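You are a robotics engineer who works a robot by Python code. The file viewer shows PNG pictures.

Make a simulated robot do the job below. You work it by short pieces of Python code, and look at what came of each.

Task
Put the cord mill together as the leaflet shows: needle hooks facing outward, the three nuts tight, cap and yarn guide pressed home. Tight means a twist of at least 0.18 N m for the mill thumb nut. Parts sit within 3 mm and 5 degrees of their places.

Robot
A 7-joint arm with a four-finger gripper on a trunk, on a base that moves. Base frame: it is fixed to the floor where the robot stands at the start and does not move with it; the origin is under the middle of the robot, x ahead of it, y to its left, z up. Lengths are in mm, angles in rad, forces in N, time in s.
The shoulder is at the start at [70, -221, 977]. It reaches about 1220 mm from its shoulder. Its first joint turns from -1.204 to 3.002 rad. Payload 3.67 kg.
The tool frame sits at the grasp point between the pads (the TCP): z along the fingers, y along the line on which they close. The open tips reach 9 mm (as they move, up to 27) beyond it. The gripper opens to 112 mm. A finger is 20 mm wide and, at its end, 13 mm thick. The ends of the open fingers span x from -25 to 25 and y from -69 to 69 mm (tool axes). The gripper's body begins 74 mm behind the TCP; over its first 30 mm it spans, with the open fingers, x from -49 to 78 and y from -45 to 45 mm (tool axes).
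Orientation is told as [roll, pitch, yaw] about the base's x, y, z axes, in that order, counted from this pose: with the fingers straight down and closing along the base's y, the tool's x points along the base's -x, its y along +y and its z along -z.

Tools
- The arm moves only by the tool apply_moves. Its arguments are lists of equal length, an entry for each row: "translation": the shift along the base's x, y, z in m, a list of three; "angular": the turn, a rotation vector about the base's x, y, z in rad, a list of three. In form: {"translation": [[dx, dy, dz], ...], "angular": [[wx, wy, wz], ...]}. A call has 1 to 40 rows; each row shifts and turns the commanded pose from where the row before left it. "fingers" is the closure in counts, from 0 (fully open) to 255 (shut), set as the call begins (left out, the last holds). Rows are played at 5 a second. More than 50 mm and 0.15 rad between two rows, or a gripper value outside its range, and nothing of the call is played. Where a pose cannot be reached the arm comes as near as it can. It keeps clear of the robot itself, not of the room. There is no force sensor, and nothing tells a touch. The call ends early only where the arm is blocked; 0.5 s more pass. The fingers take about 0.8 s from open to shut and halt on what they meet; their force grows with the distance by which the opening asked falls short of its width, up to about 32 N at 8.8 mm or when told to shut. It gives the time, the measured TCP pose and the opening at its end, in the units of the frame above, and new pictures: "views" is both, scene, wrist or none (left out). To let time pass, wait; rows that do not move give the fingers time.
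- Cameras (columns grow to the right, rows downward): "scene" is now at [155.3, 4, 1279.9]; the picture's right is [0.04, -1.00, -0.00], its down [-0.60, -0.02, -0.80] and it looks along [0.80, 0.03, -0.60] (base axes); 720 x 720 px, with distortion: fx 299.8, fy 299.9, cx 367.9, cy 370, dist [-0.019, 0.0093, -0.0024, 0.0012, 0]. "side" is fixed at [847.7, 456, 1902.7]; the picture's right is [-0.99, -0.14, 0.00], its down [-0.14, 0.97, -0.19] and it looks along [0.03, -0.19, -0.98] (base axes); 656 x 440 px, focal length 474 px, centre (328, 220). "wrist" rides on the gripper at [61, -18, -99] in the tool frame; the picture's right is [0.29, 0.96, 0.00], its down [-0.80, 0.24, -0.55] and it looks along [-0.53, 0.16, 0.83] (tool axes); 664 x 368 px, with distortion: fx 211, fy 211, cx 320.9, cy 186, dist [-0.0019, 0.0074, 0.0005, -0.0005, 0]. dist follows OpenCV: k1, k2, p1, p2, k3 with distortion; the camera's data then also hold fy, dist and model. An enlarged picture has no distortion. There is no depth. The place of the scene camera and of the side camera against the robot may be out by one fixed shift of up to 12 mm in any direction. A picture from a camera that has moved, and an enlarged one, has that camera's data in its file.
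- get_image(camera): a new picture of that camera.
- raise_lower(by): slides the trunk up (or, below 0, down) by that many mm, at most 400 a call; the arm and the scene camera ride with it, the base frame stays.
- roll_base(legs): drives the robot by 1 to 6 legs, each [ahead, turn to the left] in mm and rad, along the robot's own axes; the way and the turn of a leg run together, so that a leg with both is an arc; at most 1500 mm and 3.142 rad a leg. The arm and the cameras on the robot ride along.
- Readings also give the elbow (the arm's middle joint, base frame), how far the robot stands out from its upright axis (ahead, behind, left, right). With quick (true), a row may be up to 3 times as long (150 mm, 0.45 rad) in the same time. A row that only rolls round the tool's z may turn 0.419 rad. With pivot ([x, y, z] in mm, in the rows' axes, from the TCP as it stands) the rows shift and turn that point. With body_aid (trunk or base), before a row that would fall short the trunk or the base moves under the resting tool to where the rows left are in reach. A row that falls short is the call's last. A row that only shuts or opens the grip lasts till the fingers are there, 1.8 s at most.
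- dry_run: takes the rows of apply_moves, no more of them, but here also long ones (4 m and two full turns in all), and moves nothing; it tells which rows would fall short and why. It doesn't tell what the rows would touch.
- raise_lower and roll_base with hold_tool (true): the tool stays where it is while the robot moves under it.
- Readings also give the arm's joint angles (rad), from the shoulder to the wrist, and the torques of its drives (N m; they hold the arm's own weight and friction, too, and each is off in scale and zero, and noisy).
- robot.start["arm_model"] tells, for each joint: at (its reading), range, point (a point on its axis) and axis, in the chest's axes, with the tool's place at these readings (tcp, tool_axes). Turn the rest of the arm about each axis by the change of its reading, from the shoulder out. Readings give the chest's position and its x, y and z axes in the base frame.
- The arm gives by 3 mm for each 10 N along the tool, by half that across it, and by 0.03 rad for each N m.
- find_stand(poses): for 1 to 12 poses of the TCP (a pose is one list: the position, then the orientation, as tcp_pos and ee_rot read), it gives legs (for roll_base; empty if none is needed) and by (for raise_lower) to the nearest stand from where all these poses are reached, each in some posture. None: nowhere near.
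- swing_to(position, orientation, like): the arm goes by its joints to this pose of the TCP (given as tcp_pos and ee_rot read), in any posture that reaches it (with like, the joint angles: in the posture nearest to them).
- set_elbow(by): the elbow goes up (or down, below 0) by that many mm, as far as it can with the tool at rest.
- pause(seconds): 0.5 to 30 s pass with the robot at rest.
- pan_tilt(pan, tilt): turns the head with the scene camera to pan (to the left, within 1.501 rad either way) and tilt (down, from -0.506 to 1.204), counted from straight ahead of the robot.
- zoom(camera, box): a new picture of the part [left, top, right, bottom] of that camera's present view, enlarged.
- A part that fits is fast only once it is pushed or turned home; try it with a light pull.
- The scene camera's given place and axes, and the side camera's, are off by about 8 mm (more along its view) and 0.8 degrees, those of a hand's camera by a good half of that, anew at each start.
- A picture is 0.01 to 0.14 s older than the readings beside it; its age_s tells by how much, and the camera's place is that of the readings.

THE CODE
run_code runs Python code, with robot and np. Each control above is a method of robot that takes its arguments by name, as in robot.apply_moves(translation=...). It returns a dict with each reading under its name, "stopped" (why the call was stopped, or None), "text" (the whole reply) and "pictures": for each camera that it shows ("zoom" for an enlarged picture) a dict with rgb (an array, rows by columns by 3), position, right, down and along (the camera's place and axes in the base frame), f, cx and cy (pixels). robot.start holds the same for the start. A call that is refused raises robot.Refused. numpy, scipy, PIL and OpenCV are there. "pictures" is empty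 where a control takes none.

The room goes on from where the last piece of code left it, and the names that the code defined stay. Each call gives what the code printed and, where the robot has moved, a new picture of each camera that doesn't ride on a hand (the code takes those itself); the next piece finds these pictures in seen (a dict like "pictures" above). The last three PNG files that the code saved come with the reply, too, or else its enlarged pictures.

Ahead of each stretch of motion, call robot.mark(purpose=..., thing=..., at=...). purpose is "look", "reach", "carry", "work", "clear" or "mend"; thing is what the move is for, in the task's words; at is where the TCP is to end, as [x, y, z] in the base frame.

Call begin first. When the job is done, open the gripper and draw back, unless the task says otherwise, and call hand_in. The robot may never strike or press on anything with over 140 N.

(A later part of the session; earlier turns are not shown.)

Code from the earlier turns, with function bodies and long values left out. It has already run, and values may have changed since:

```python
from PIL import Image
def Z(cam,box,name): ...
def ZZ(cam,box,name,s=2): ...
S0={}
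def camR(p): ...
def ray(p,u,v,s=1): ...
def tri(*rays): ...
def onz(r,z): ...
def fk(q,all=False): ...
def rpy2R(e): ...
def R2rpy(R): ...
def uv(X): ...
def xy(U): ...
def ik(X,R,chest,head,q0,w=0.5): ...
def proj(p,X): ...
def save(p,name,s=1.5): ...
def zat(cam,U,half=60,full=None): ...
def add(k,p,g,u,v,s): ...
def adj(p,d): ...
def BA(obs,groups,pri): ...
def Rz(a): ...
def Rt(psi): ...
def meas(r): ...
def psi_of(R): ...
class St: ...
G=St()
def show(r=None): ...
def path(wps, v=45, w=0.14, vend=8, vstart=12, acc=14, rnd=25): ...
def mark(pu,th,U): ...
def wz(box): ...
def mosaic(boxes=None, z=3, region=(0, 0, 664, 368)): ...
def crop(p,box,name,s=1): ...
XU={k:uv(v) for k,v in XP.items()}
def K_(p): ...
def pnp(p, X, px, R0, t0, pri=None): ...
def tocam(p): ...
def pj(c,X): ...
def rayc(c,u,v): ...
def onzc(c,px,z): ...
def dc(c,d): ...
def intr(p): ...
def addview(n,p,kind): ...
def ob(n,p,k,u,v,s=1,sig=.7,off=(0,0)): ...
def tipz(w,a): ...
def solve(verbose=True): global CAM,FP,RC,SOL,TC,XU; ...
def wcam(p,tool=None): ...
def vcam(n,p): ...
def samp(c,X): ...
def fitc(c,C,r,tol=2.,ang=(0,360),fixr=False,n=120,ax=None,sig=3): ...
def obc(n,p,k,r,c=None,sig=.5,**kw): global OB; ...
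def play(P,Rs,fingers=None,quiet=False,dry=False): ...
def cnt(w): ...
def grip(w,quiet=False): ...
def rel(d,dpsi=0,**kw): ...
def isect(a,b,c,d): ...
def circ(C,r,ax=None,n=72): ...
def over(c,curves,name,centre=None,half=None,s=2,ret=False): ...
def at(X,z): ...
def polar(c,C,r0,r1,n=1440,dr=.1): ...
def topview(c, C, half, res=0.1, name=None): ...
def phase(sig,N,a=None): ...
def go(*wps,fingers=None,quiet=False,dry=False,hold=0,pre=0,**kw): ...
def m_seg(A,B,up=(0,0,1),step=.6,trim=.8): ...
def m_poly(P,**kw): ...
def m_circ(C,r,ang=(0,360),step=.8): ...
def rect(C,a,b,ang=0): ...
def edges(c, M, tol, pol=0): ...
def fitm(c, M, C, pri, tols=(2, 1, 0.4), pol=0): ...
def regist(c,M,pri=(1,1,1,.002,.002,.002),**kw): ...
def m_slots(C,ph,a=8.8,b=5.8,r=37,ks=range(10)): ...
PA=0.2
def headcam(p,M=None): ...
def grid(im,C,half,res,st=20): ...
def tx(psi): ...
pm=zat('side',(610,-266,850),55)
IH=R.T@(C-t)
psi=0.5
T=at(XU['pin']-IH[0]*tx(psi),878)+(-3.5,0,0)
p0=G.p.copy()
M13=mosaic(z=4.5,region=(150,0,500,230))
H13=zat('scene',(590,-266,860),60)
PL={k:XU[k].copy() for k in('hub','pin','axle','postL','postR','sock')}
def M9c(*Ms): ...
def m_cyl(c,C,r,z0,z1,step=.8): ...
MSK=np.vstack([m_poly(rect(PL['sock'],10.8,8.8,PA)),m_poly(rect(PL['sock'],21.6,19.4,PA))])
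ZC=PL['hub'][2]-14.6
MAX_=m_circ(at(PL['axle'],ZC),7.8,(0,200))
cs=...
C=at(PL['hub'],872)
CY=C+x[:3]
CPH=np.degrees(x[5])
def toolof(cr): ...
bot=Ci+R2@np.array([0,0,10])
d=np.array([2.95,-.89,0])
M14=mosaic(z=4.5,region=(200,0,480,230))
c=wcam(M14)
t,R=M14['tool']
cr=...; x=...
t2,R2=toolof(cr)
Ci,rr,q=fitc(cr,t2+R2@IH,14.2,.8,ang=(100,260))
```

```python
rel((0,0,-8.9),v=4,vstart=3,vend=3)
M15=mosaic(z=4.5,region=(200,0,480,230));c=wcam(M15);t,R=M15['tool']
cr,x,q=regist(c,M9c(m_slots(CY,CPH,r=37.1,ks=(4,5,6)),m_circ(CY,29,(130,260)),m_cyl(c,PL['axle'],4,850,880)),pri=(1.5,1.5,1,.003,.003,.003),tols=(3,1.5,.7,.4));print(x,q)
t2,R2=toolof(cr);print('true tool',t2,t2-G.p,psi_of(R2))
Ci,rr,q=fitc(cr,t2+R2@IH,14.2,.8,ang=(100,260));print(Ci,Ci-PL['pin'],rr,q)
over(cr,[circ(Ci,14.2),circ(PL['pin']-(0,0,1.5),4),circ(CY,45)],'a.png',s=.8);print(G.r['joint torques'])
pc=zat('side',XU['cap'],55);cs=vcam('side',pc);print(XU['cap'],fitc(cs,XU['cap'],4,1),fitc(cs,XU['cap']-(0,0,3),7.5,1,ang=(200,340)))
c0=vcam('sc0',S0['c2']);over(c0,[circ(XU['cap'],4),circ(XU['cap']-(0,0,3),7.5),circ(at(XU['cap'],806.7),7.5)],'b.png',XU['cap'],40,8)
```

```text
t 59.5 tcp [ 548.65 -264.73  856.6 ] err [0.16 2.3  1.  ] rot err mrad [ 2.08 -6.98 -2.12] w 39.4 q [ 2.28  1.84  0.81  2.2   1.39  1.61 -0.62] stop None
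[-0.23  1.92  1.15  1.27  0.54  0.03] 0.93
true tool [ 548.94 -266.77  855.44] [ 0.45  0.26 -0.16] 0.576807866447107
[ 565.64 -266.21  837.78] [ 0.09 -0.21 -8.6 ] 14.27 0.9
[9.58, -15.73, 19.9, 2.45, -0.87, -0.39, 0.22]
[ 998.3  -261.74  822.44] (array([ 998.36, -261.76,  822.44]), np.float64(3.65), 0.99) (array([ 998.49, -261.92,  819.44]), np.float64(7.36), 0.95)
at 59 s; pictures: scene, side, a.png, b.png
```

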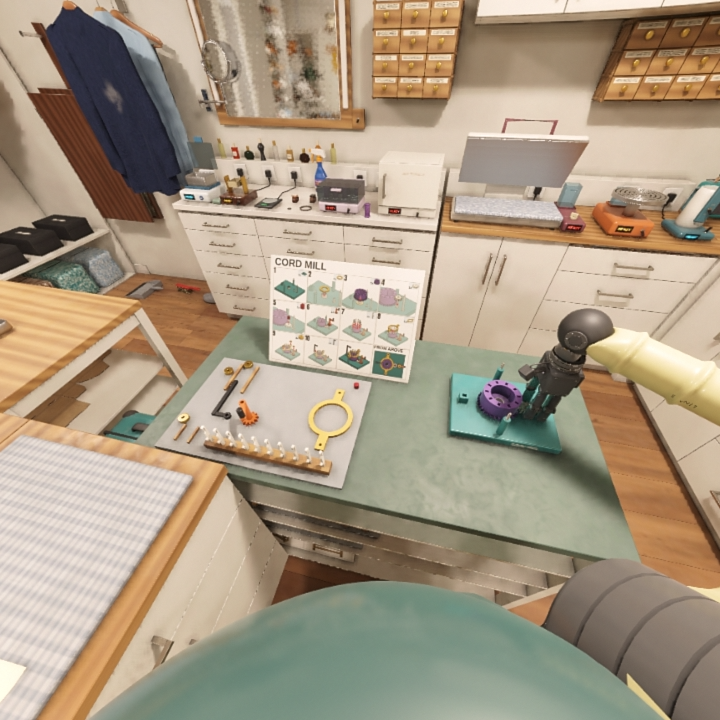

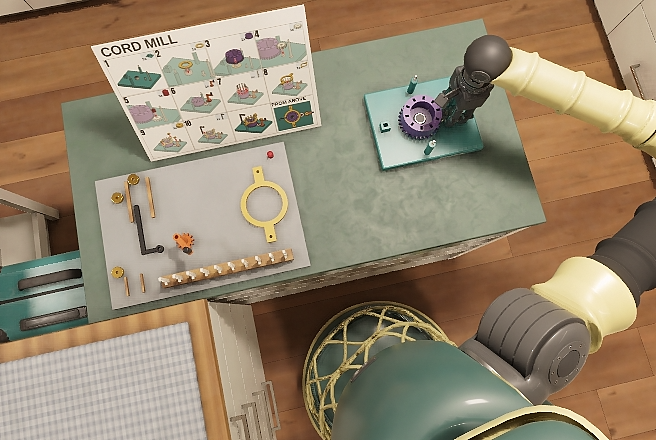

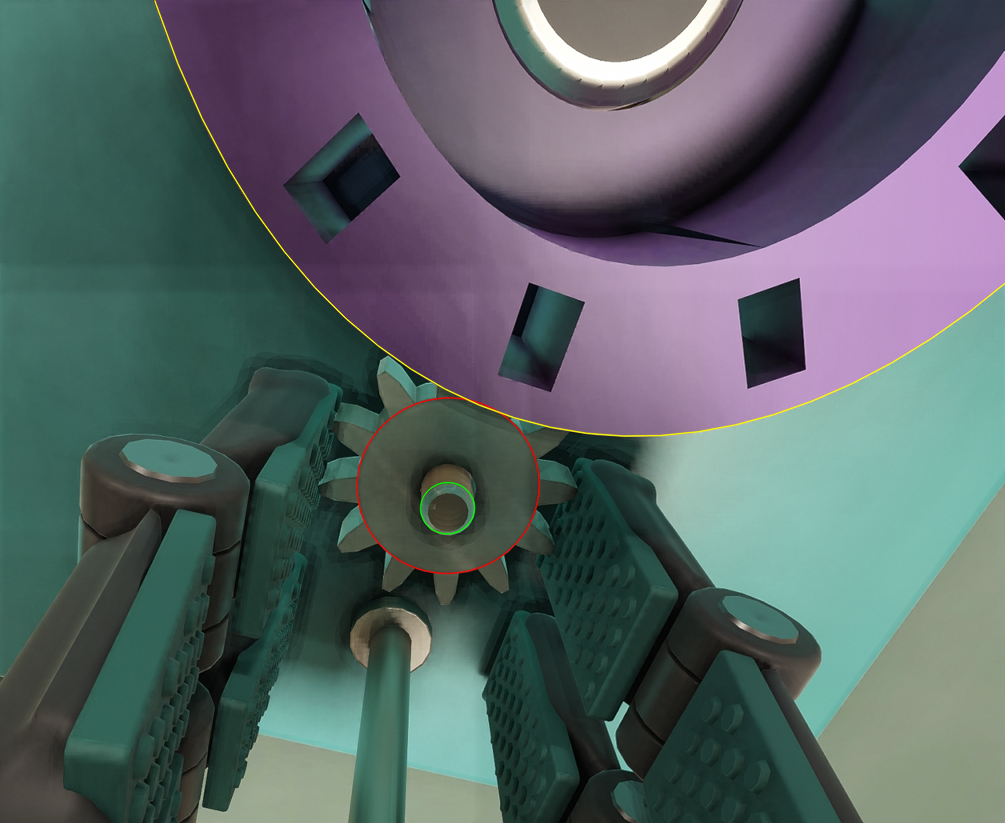

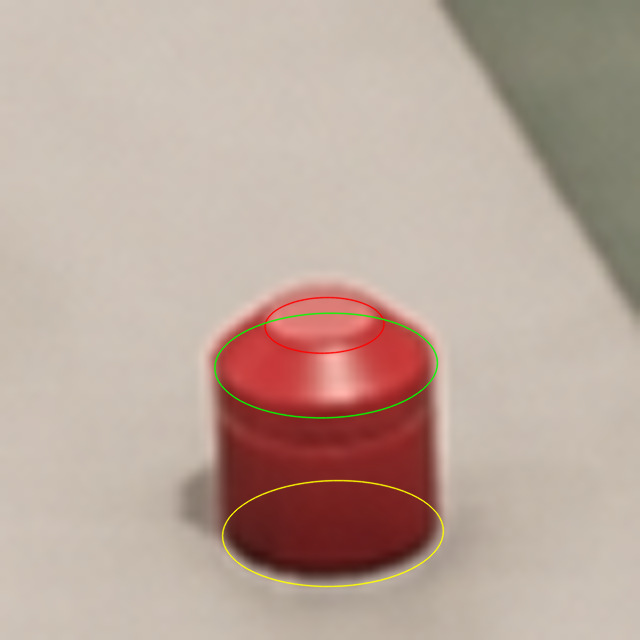

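```python
mark('clear','idler gear',G.p)
grip(47,True)
psi=.5;T=at(XU['cap']-16*tx(psi),853)
mark('reach','cap',at(T,836.5))
p0=G.p.copy()
go((at(p0,930),psi),(at(p0,965)+(25,0,0),psi),(at(T,965)-(40,0,0),psi),(at(T,900),psi),rnd=25,vend=14,quiet=True)
go((T,psi),fingers=cnt(24),v=25)
M16=mosaic(z=4.5,region=(230,40,420,200));c=wcam(M16);t,R=M16['tool'];C,rr,q=fitc(c,XU['cap'],3.65,2.5);print(C,rr,q,R.T@(C-t),fitc(c,C-(0,0,3),7.4,.8,ang=(100,260)))
over(c,[circ(C,3.65),circ(C-(0,0,3),7.4)],'a.png',s=1)
pm=zat('scene',(590,-266,850),60);ch=headcam(pm);over(ch,[circ(at(PL['pin'],836.5),20.5),circ(CY,45)],'b.png',at(PL['pin'],840),110,4)
```

```text
t 66.7 tcp [ 983.32 -261.64  850.7 ] err [ 1.02  0.24 -2.3 ] rot err mrad [-1.01  0.99  3.37] w 23.3 q [1.95 0.76 0.92 1.99 1.68 1.12 0.07] stop None
[ 997.44 -260.9   822.44] 3.55 1.0 [14.16 -0.59 28.24] (array([ 997.46, -260.8 ,  819.44]), np.float64(7.37), 0.83)
headreg [-0.37  0.02 -0.19  0.31  0.72 -0.27] 0.98
at 67 s; pictures: scene, side, a.png, b.png
```

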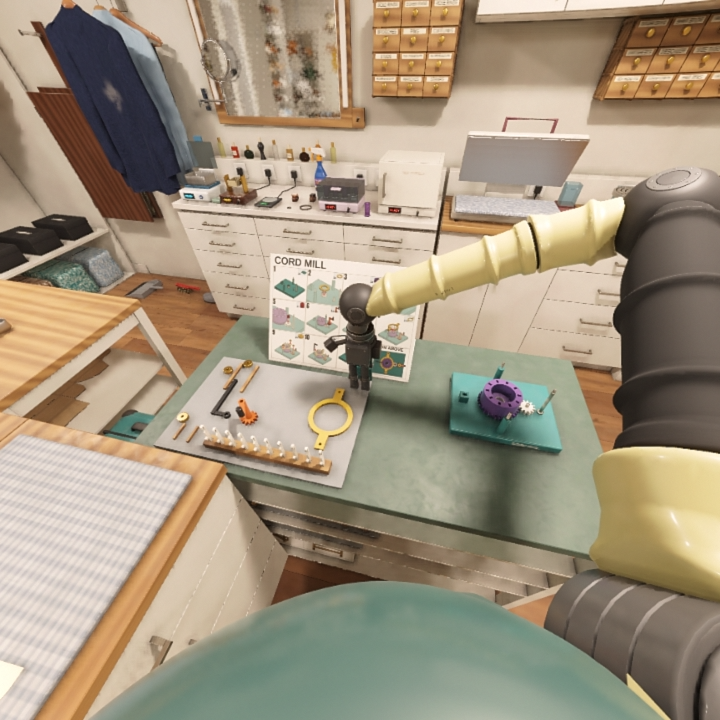

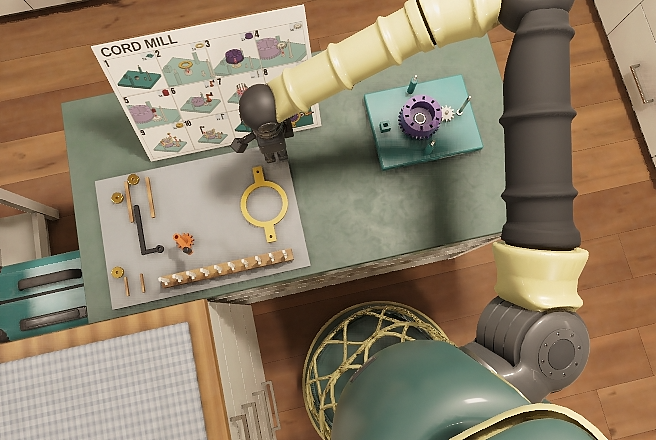

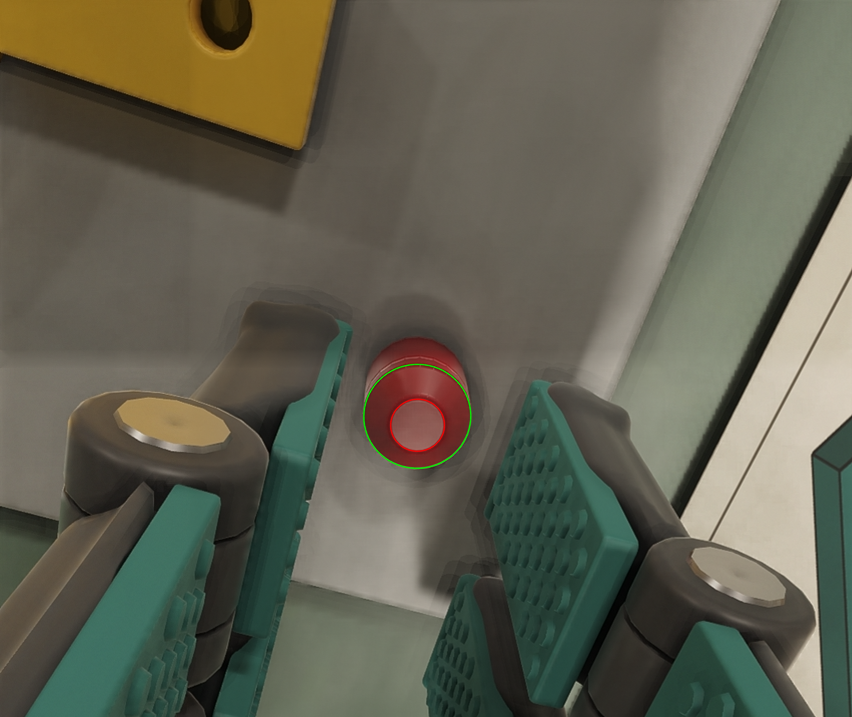

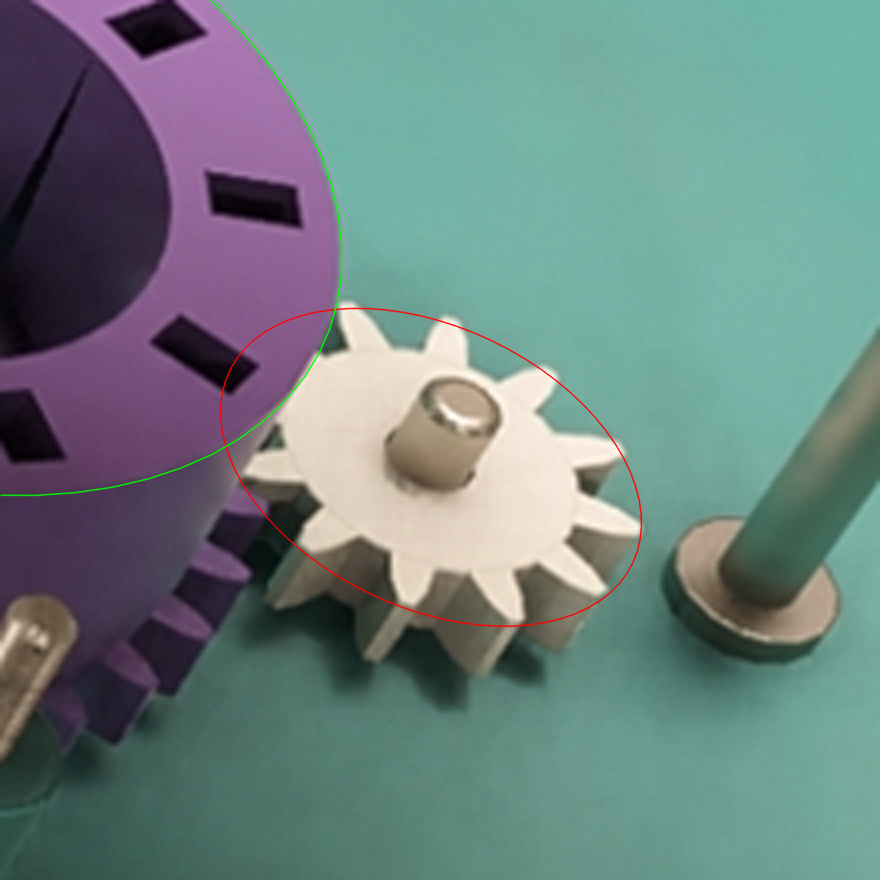

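```python
e=R.T@(C-t);d=R@np.array([e[0]-16,e[1],0]);d[2]=0
go((G.p+d+(0,0,-4),psi),(G.p+d+(0,0,-13.6),psi),v=8,vstart=4,vend=3,rnd=2)
grip(0)
M17=mosaic(z=6,region=(255,90,366,200));c=wcam(M17);t,R=M17['tool'];C,rr,q=fitc(c,XU['cap'],3.6,2.5);print(C,rr,q,R.T@(C-t));C2,rr,q=fitc(c,C-(0,0,3),7.4,.8,ang=(110,250));print(C2,rr,q,R.T@(C2-t))
over(c,[circ(C,3.6),circ(C2,7.4),circ(C2-(0,0,12.3),7.4)],'a.png',s=1.2)
```

```text
t 67.5 tcp [ 980.53 -260.81  837.1 ] err [ 0.08  0.5  -2.3 ] rot err mrad [-1.01  0.99  3.37] w 23.3 q [1.94 0.76 0.91 1.99 1.66 1.1  0.07] stop None
t 68.2 tcp [ 981.76 -260.09  837.6 ] err [ 1.31  1.22 -1.8 ] rot err mrad [-1.01  0.99  3.37] w 14.7 q [1.94 0.76 0.91 1.99 1.66 1.1  0.07] stop None
[ 997.94 -261.8   822.44] 5.44 0.39 [16.18  1.89 15.14]
[ 997.24 -260.12  819.44] 7.23 0.85 [15.5   0.2  18.14]
at 68 s; pictures: scene, side, a.png
```

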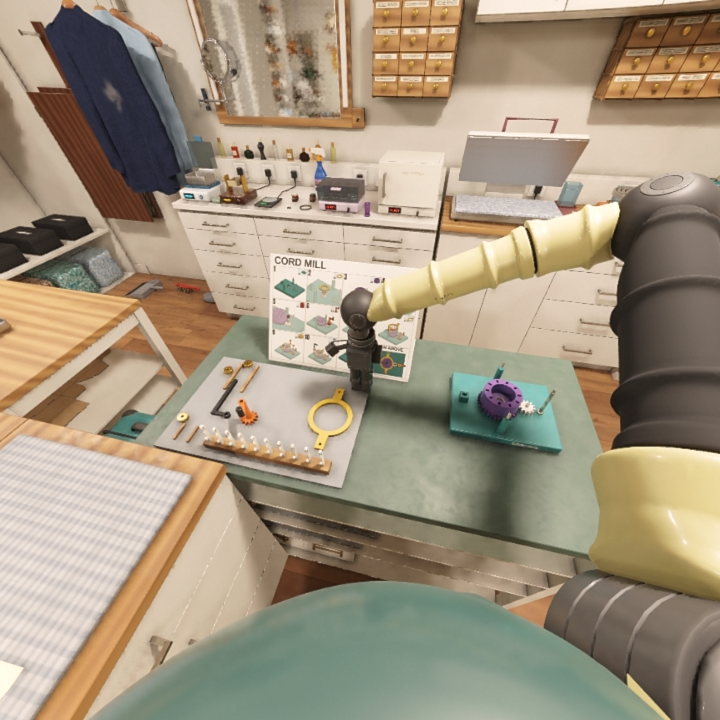

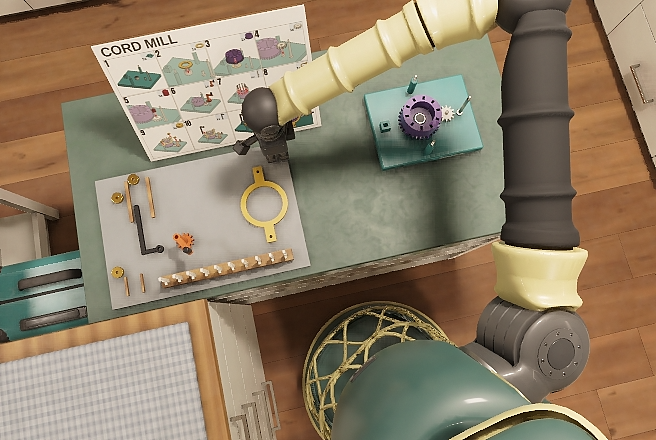

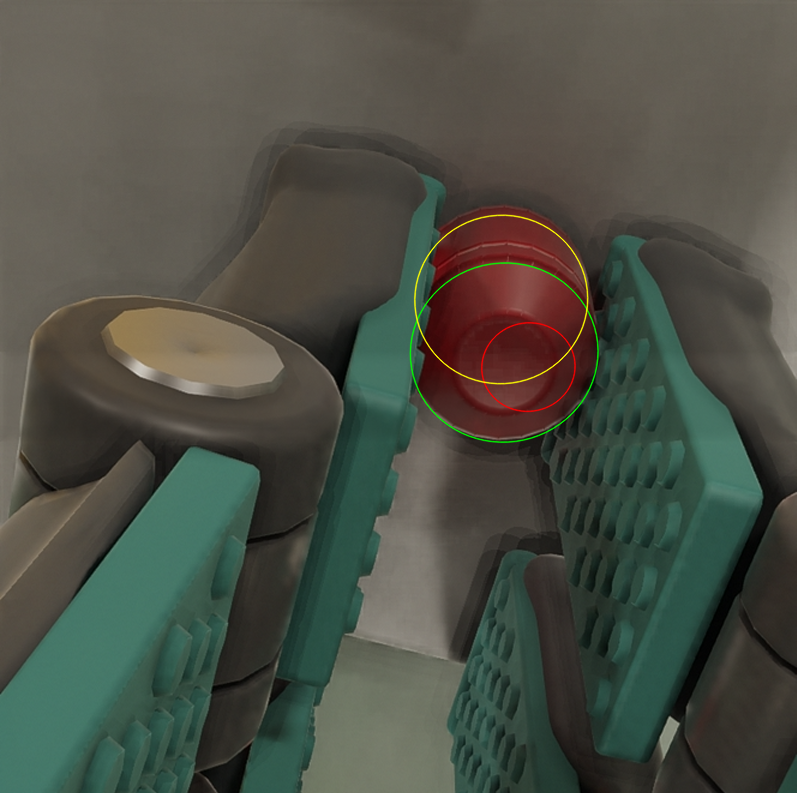

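```python
Ct,rr,q=fitc(c,C2+(0,0,3),3.7,.7);print(rr,q,R.T@(Ct-t))
CH=np.array([15.6,0.1,15.1]);T=at(PL['pin']-CH[0]*tx(psi),881.5)+(-.4,-.3,0)
mark('carry','cap',at(T,868))
p0=G.p.copy()
go((at(p0,975),psi),(at(T,975),psi),(at(T,935),psi),(T,psi),rnd=28,vend=4,acc=6)
def reg_pin(M,c=None):
    c=wcam(M);cr,x,q=regist(c,M9c(m_slots(CY,CPH,r=37.1,ks=(4,5,6)),m_circ(CY,29,(130,260)),m_circ(PL['hub'],11,(130,240))),pri=(1.5,1.5,1.5,.002,.002,.002),tols=(3,1.5,.7,.4))
    t2,R2=toolof(cr);print('reg',x,q,'true tool',t2,'-cmd',t2-G.p,psi_of(R2));return cr,t2,R2
M18=mosaic(z=4.5,region=(200,0,480,230));cr,t2,R2=reg_pin(M18)
C2,rr,q=fitc(cr,t2+R2@(CH+(0,0,3)),7.3,.8,ang=(110,250));print(R2.T@(C2-t2),rr,q,'bottom-pin',C2+R2@np.array([0,0,12.5])-PL['pin'])
over(cr,[circ(C2,7.3),circ(PL['pin']-(0,0,1.5),4),circ(CY,45),circ(at(PL['pin'],837.3),14.3)],'a.png',s=1)
pm=zat('scene',(590,-266,850),60);ch=headcam(pm,MSK);over(ch,[circ(C2+(0,0,-12.5),7.3),circ(PL['pin']-(0,0,1.5),4)],'b.png',at(PL['pin'],850),110,3)
```

```text
3.86 0.65 [16.16 -0.02 15.14]
t 72.7 tcp [ 550.17 -265.51  879.8 ] err [ 0.63  0.92 -1.7 ] rot err mrad [-1.01  0.99  3.37] w 14.7 q [ 2.32  1.84  0.83  2.21  1.42  1.67 -0.61] stop None
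reg [-0.23  2.5   0.16 -0.04  0.33  1.35] 0.93 true tool [ 550.41 -267.93  879.62] -cmd [ 0.86 -1.49 -1.88] 0.6154812324372839
[16.81  0.06 18.1 ] 8.26 0.76 bottom-pin [ 1.66 -1.84  2.62]
headreg [ 0.18 -0.45  0.27 -1.59 -0.32  0.64] 0.58
at 73 s; pictures: scene, side, a.png, b.png
```

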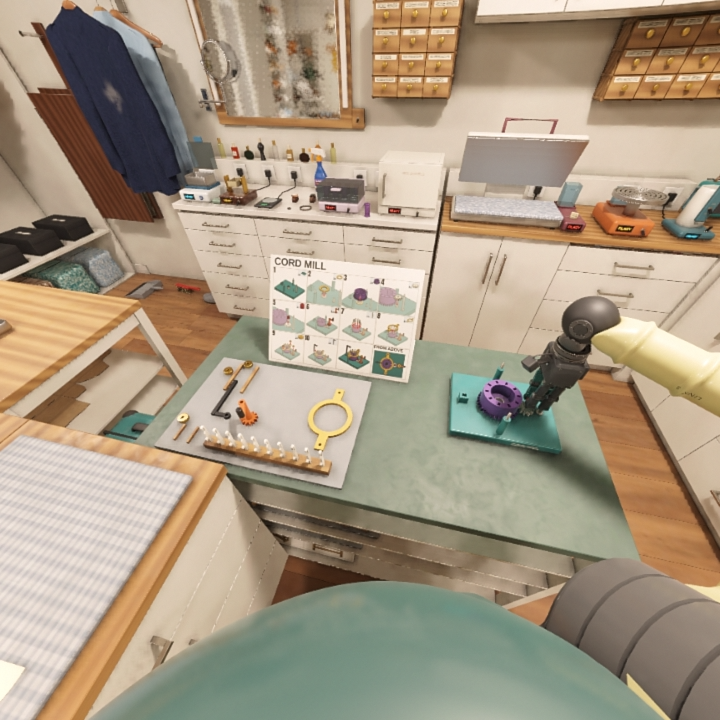

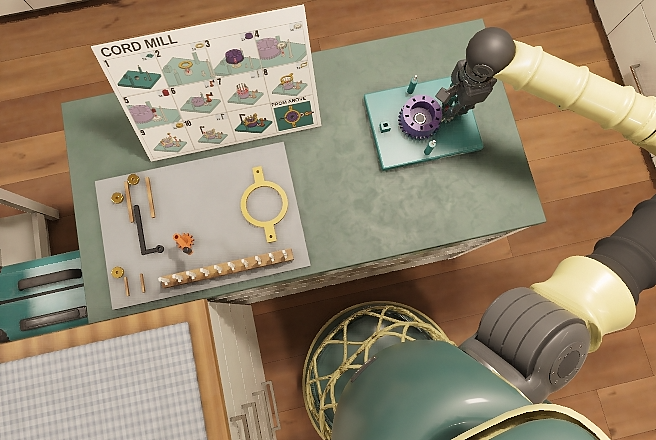

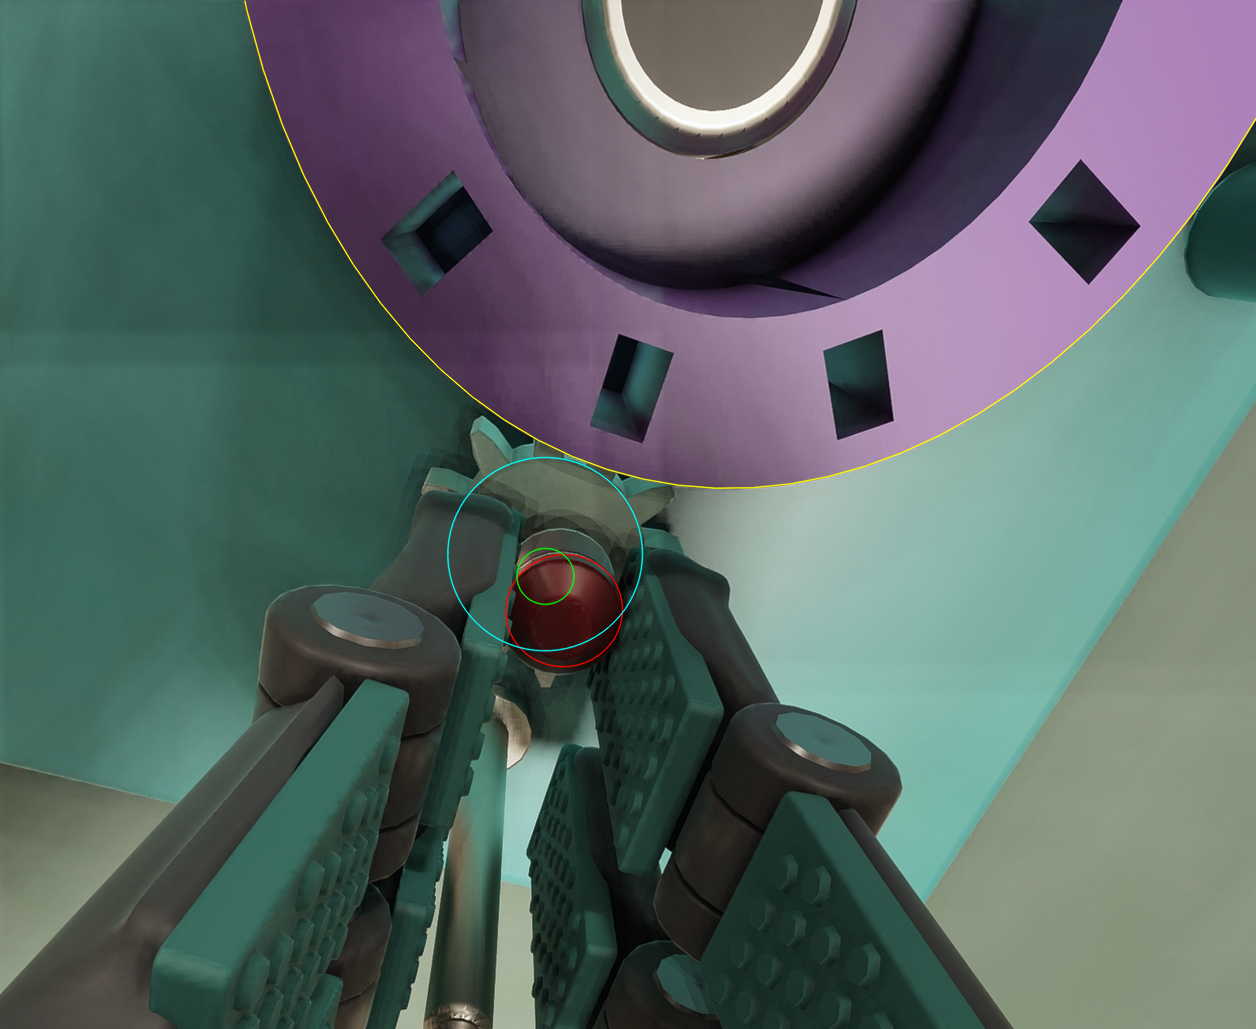

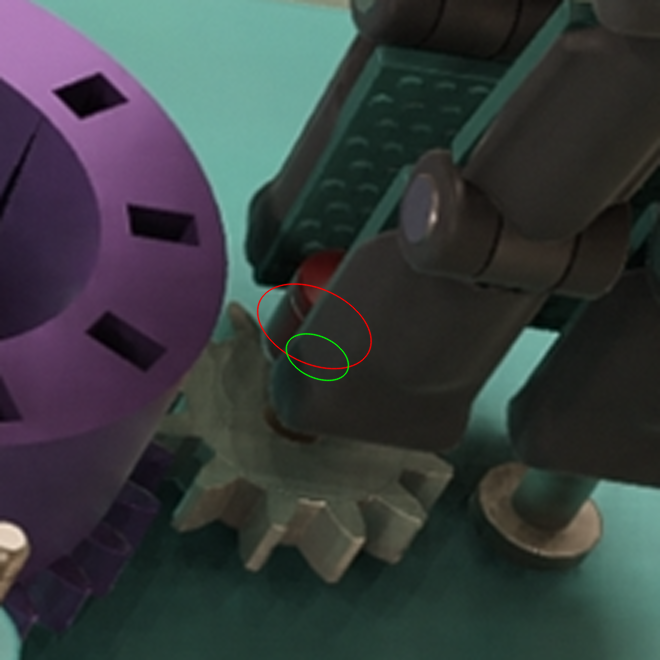

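```python
d=np.array([-.85,1.7,0]);go((G.p+d+(0,0,-1.2),psi),(G.p+d+(0,0,-8),psi),v=3,vstart=2,vend=2,rnd=.8)
def capchk():
    M=mosaic(z=4.5,region=(220,0,367,230));cr,t2,R2=reg_pin(M)
    Cc=t2+R2@np.array([16,0,15.1]);print('cap top',Cc,Cc-PL['pin'],G.r['joint torques'])
    return M,over(cr,[circ(Cc,3.7),circ(Cc+R2@np.array([0,0,3]),7.3),circ(Cc+R2@np.array([0,0,15.5]),7.3,),circ(at(PL['pin'],837.3),14.3)],None,Cc,(200,220),2,True)
M19,i1=capchk();Image.fromarray(i1).save('a.png')
```

```text
t 73.6 tcp [ 547.8  -264.73  872.  ] err [-0.9  0.  -1.5] rot err mrad [-0.99 -1.01  3.37] w 14.7 q [ 2.31  1.85  0.83  2.21  1.41  1.66 -0.62] stop None
reg [-0.92  1.95  0.43 -0.16 -0.33  1.11] 0.59 true tool [ 548.67 -266.6   871.59] -cmd [-0.03 -1.87 -1.91] 0.6289971200373211
cap top [ 564.68 -266.44  856.5 ] [-0.87 -0.44 10.11] [10.65, -16.58, 23.49, 4.04, -0.28, 0.08, 0.31]
at 74 s; pictures: scene, side, a.png
```

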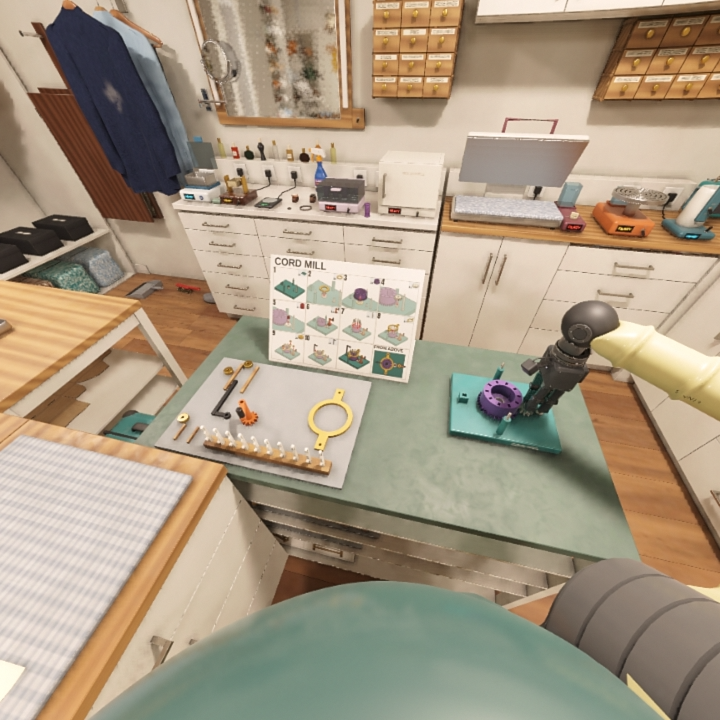

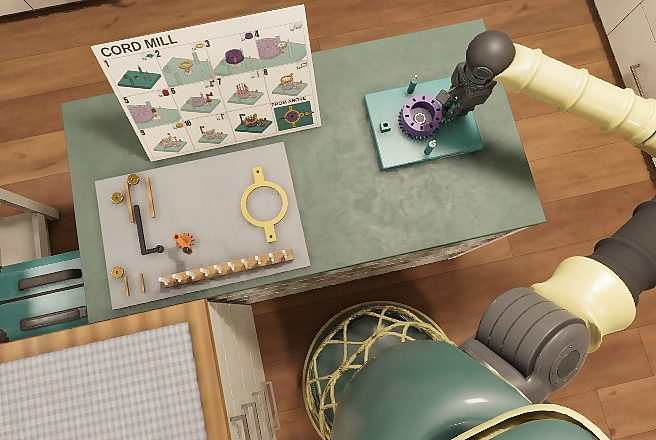

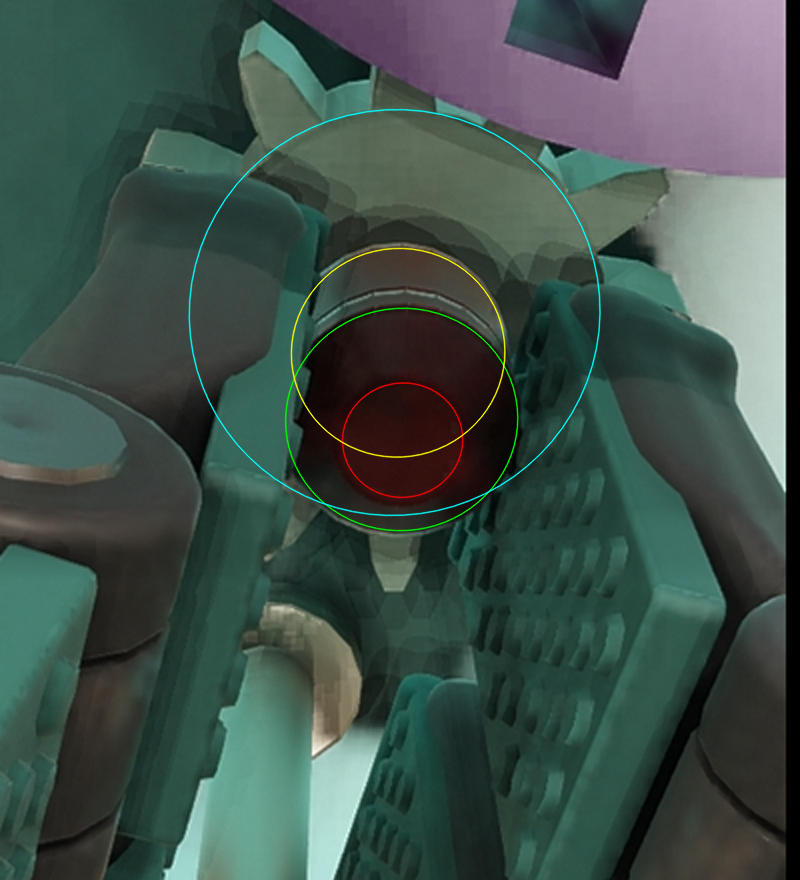

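```python
mark('work','cap',G.p+(0,0,-5.5))
rel((.5,.3,-9.5),v=2.5,vstart=2,vend=2,hold=1)
M20,i1=capchk();Image.fromarray(i1).save('a.png')
```

```text
t 74.9 tcp [ 548.67 -264.95  867.2 ] err [-0.52 -0.52  3.2 ] rot err mrad [-1.97 -3.02 -0.64] w 14.7 q [ 2.31  1.85  0.81  2.21  1.4   1.65 -0.62] stop None
reg [-0.15  1.28  0.58 -0.24 -0.39 -0.43] 0.56 true tool [ 548.8  -266.24  866.64] -cmd [-0.4  -1.8   2.64] 0.4880887593710142
cap top [ 564.84 -266.13  851.58] [-0.71 -0.13  5.19] [6.28, -14.57, 15.96, 4.84, 0.18, -0.46, 0.3]
at 75 s; pictures: scene, side, a.png
```

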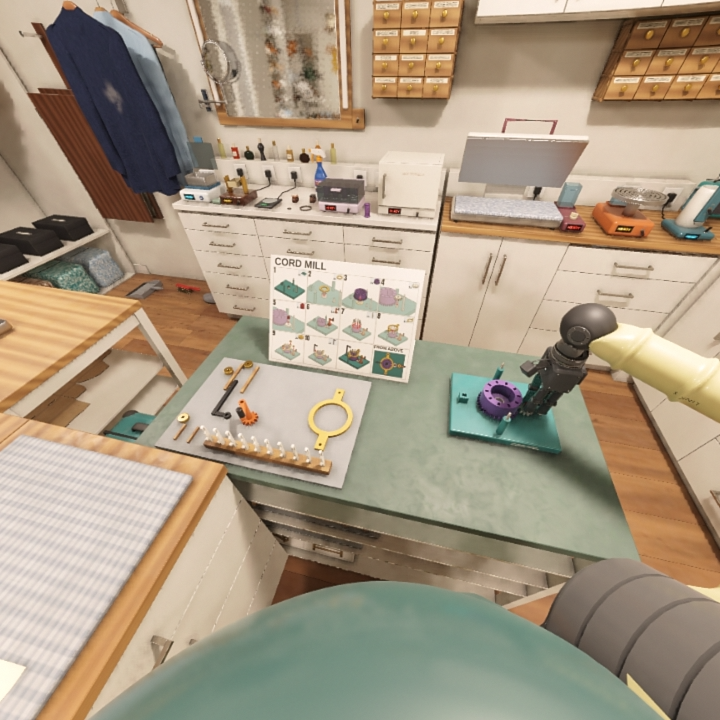

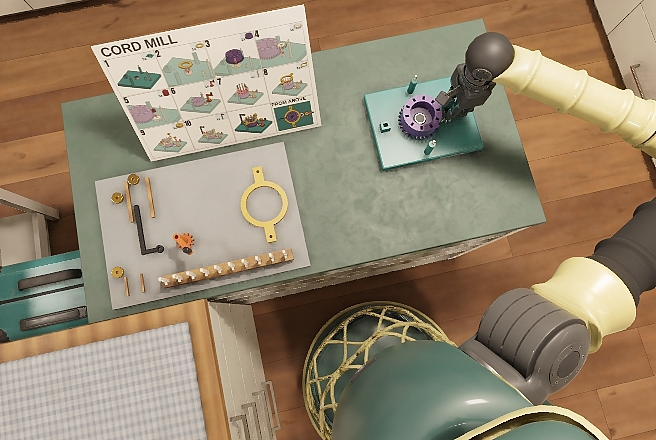

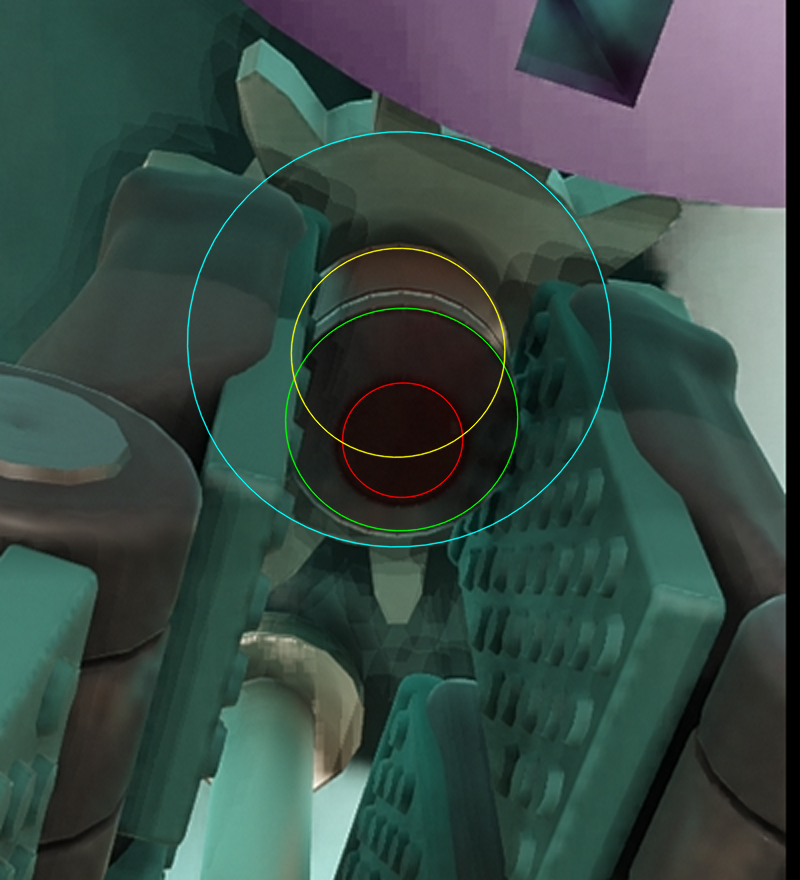

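```python
rel((0,0,-3.5),v=2,vstart=2,vend=2,hold=1)
M21,i1=capchk()
rel((0,0,9.8),v=4,vstart=3,vend=1.5)
M22,i2=capchk();Image.fromarray(np.hstack([i1,i2])).save('a.png')
```

```text
t 75.6 tcp [ 548.8  -264.89  866.8 ] err [-0.39 -0.46  6.3 ] rot err mrad [-3.95 -6.03 -0.65] w 14.7 q [ 2.31  1.85  0.81  2.21  1.4   1.64 -0.62] stop None
reg [-0.12  1.29  0.53 -0.22  0.07 -0.74] 0.57 true tool [ 548.95 -266.2   866.26] -cmd [-0.25 -1.77  5.76] 0.5060161969021924
cap top [ 565.04 -266.11  851.26] [-0.51 -0.12  4.87] [4.94, -14.18, 11.75, 4.76, 0.52, -0.66, 0.31]
t 76.4 tcp [ 548.01 -264.17  867.2 ] err [-1.19  0.26 -3.1 ] rot err mrad [-0.98 -2.01  2.37] w 14.6 q [ 2.31  1.85  0.82  2.21  1.4   1.65 -0.62] stop None
reg [-1.42  2.28  0.67 -0.32 -0.17  0.32] 0.57 true tool [ 549.41 -266.4   866.53] -cmd [ 0.21 -1.97 -3.77] 0.617453818561896
cap top [ 565.44 -266.24  851.46] [-0.11 -0.24  5.07] [9.42, -16.02, 26.3, 4.94, -0.21, 1.03, 0.33]
at 76 s; pictures: scene, side, a.png
```

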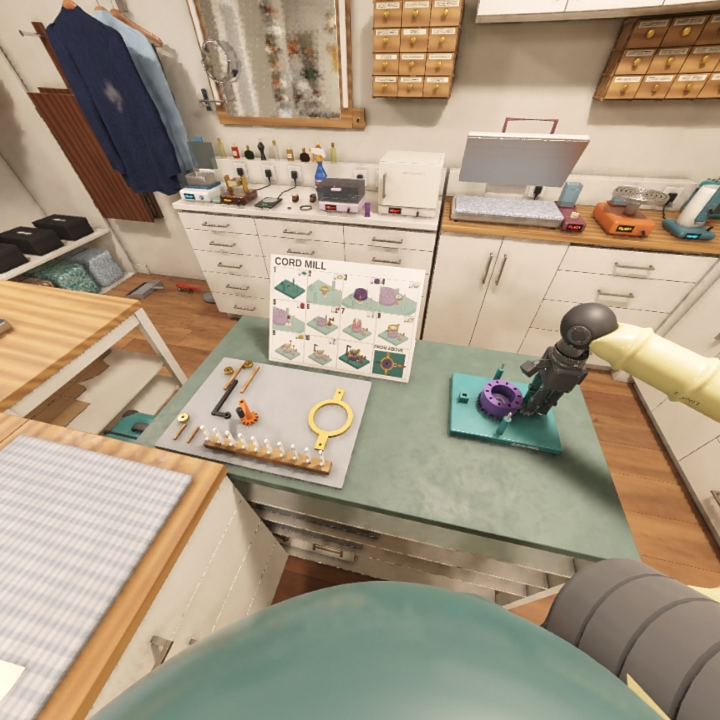

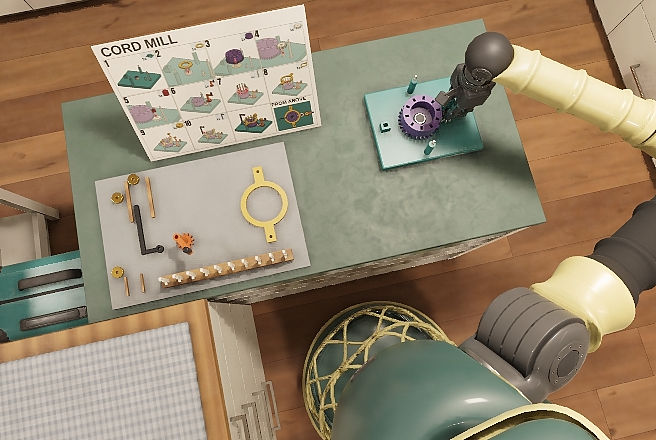

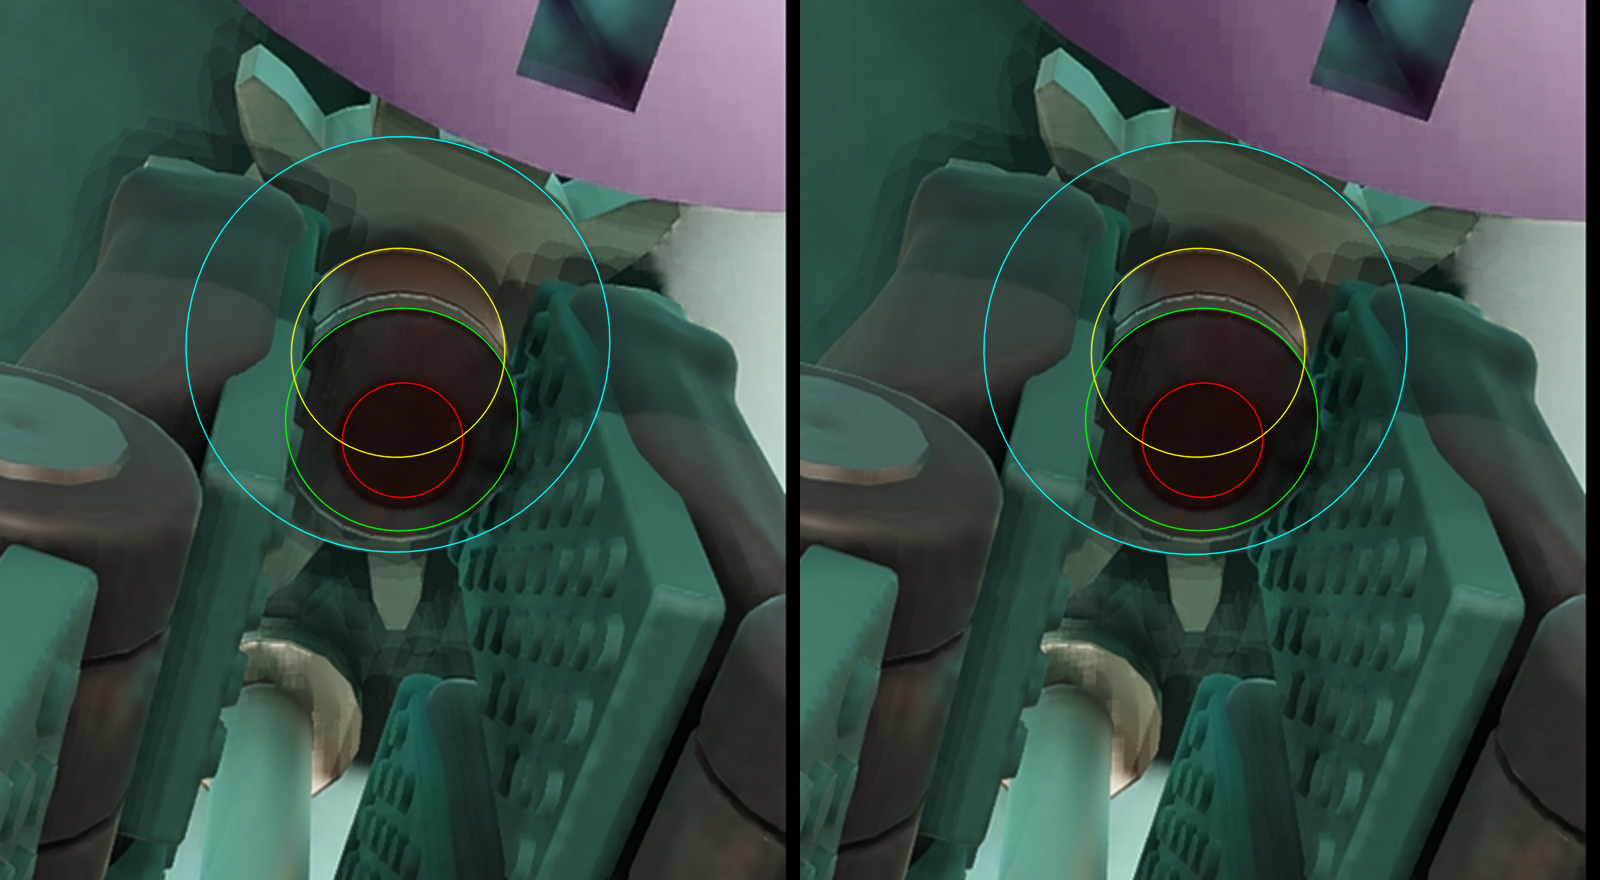

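```python
pc=zat('side',XU['crank'],55);cs=vcam('side',pc);C,rr,q=fitc(cs,XU['crank'],4.3,1);print(XU['crank'],C,rr,q,fitc(cs,C,8.5,1,ang=(200,380)),XU['knob'],np.degrees(np.arctan2(*(XU['knob']-XU['crank'])[1::-1])),np.linalg.norm((XU['knob']-XU['crank'])[:2]))
Image.fromarray(np.hstack([grid(topview(cs,XU['crank']+(-10,15,0),(40,45),.13),XU['crank']+(-10,15,0),(40,45),.13),grid(topview(cs,at(XU['crank'],817.3)+(-10,15,0),(40,45),.13),XU['crank']+(-10,15,0),(40,45),.13)])).save('b.png')
psi=-59.4;T=at(XU['crank'],912)
mark('clear','cap',G.p);grip(28,True)
mark('reach','crank',at(T,883))
p0=G.p.copy()
go((at(p0,935),.5),(at(p0,975)+(20,0,0),.5),(at(T,975)+(-25,-10,0),psi),(at(T,945),psi),(T,psi),rnd=25,vend=6,acc=10)
M23=mosaic(z=4.5,region=(220,40,420,270));c=wcam(M23);t,R=M23['tool'];C,rr,q=fitc(c,XU['crank'],4.3,2.5);print(C,rr,q,R.T@(C-t),fitc(c,C,8.5,1,ang=(-150,30)))
over(c,[circ(C,4.3),circ(C,8.5),circ(at(C,817.3),20.5)],'a.png',s=1)
```

```text
[1230.86  -97.86  879.21] [1231.02  -97.81  879.21] 4.33 0.98 (array([1230.95,  -97.79,  879.21]), np.float64(7.98), 0.92) [1209.14  -61.15  905.25] 120.60830356348346 42.65896076878102
t 82.2 tcp [1230.77  -98.73  909.7 ] err [-0.09 -0.87 -2.3 ] rot err mrad [ 3.6  -0.19  4.63] w 27.5 q [1.99 0.24 1.05 1.82 1.9  1.09 1.39] stop None
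[1231.33  -97.85  879.21] 4.39 0.91 [-0.38 -0.88 30.49] (array([1231.35,  -97.83,  879.21]), np.float64(8.01), 1.0)
at 82 s; pictures: scene, side, b.png, a.png
```

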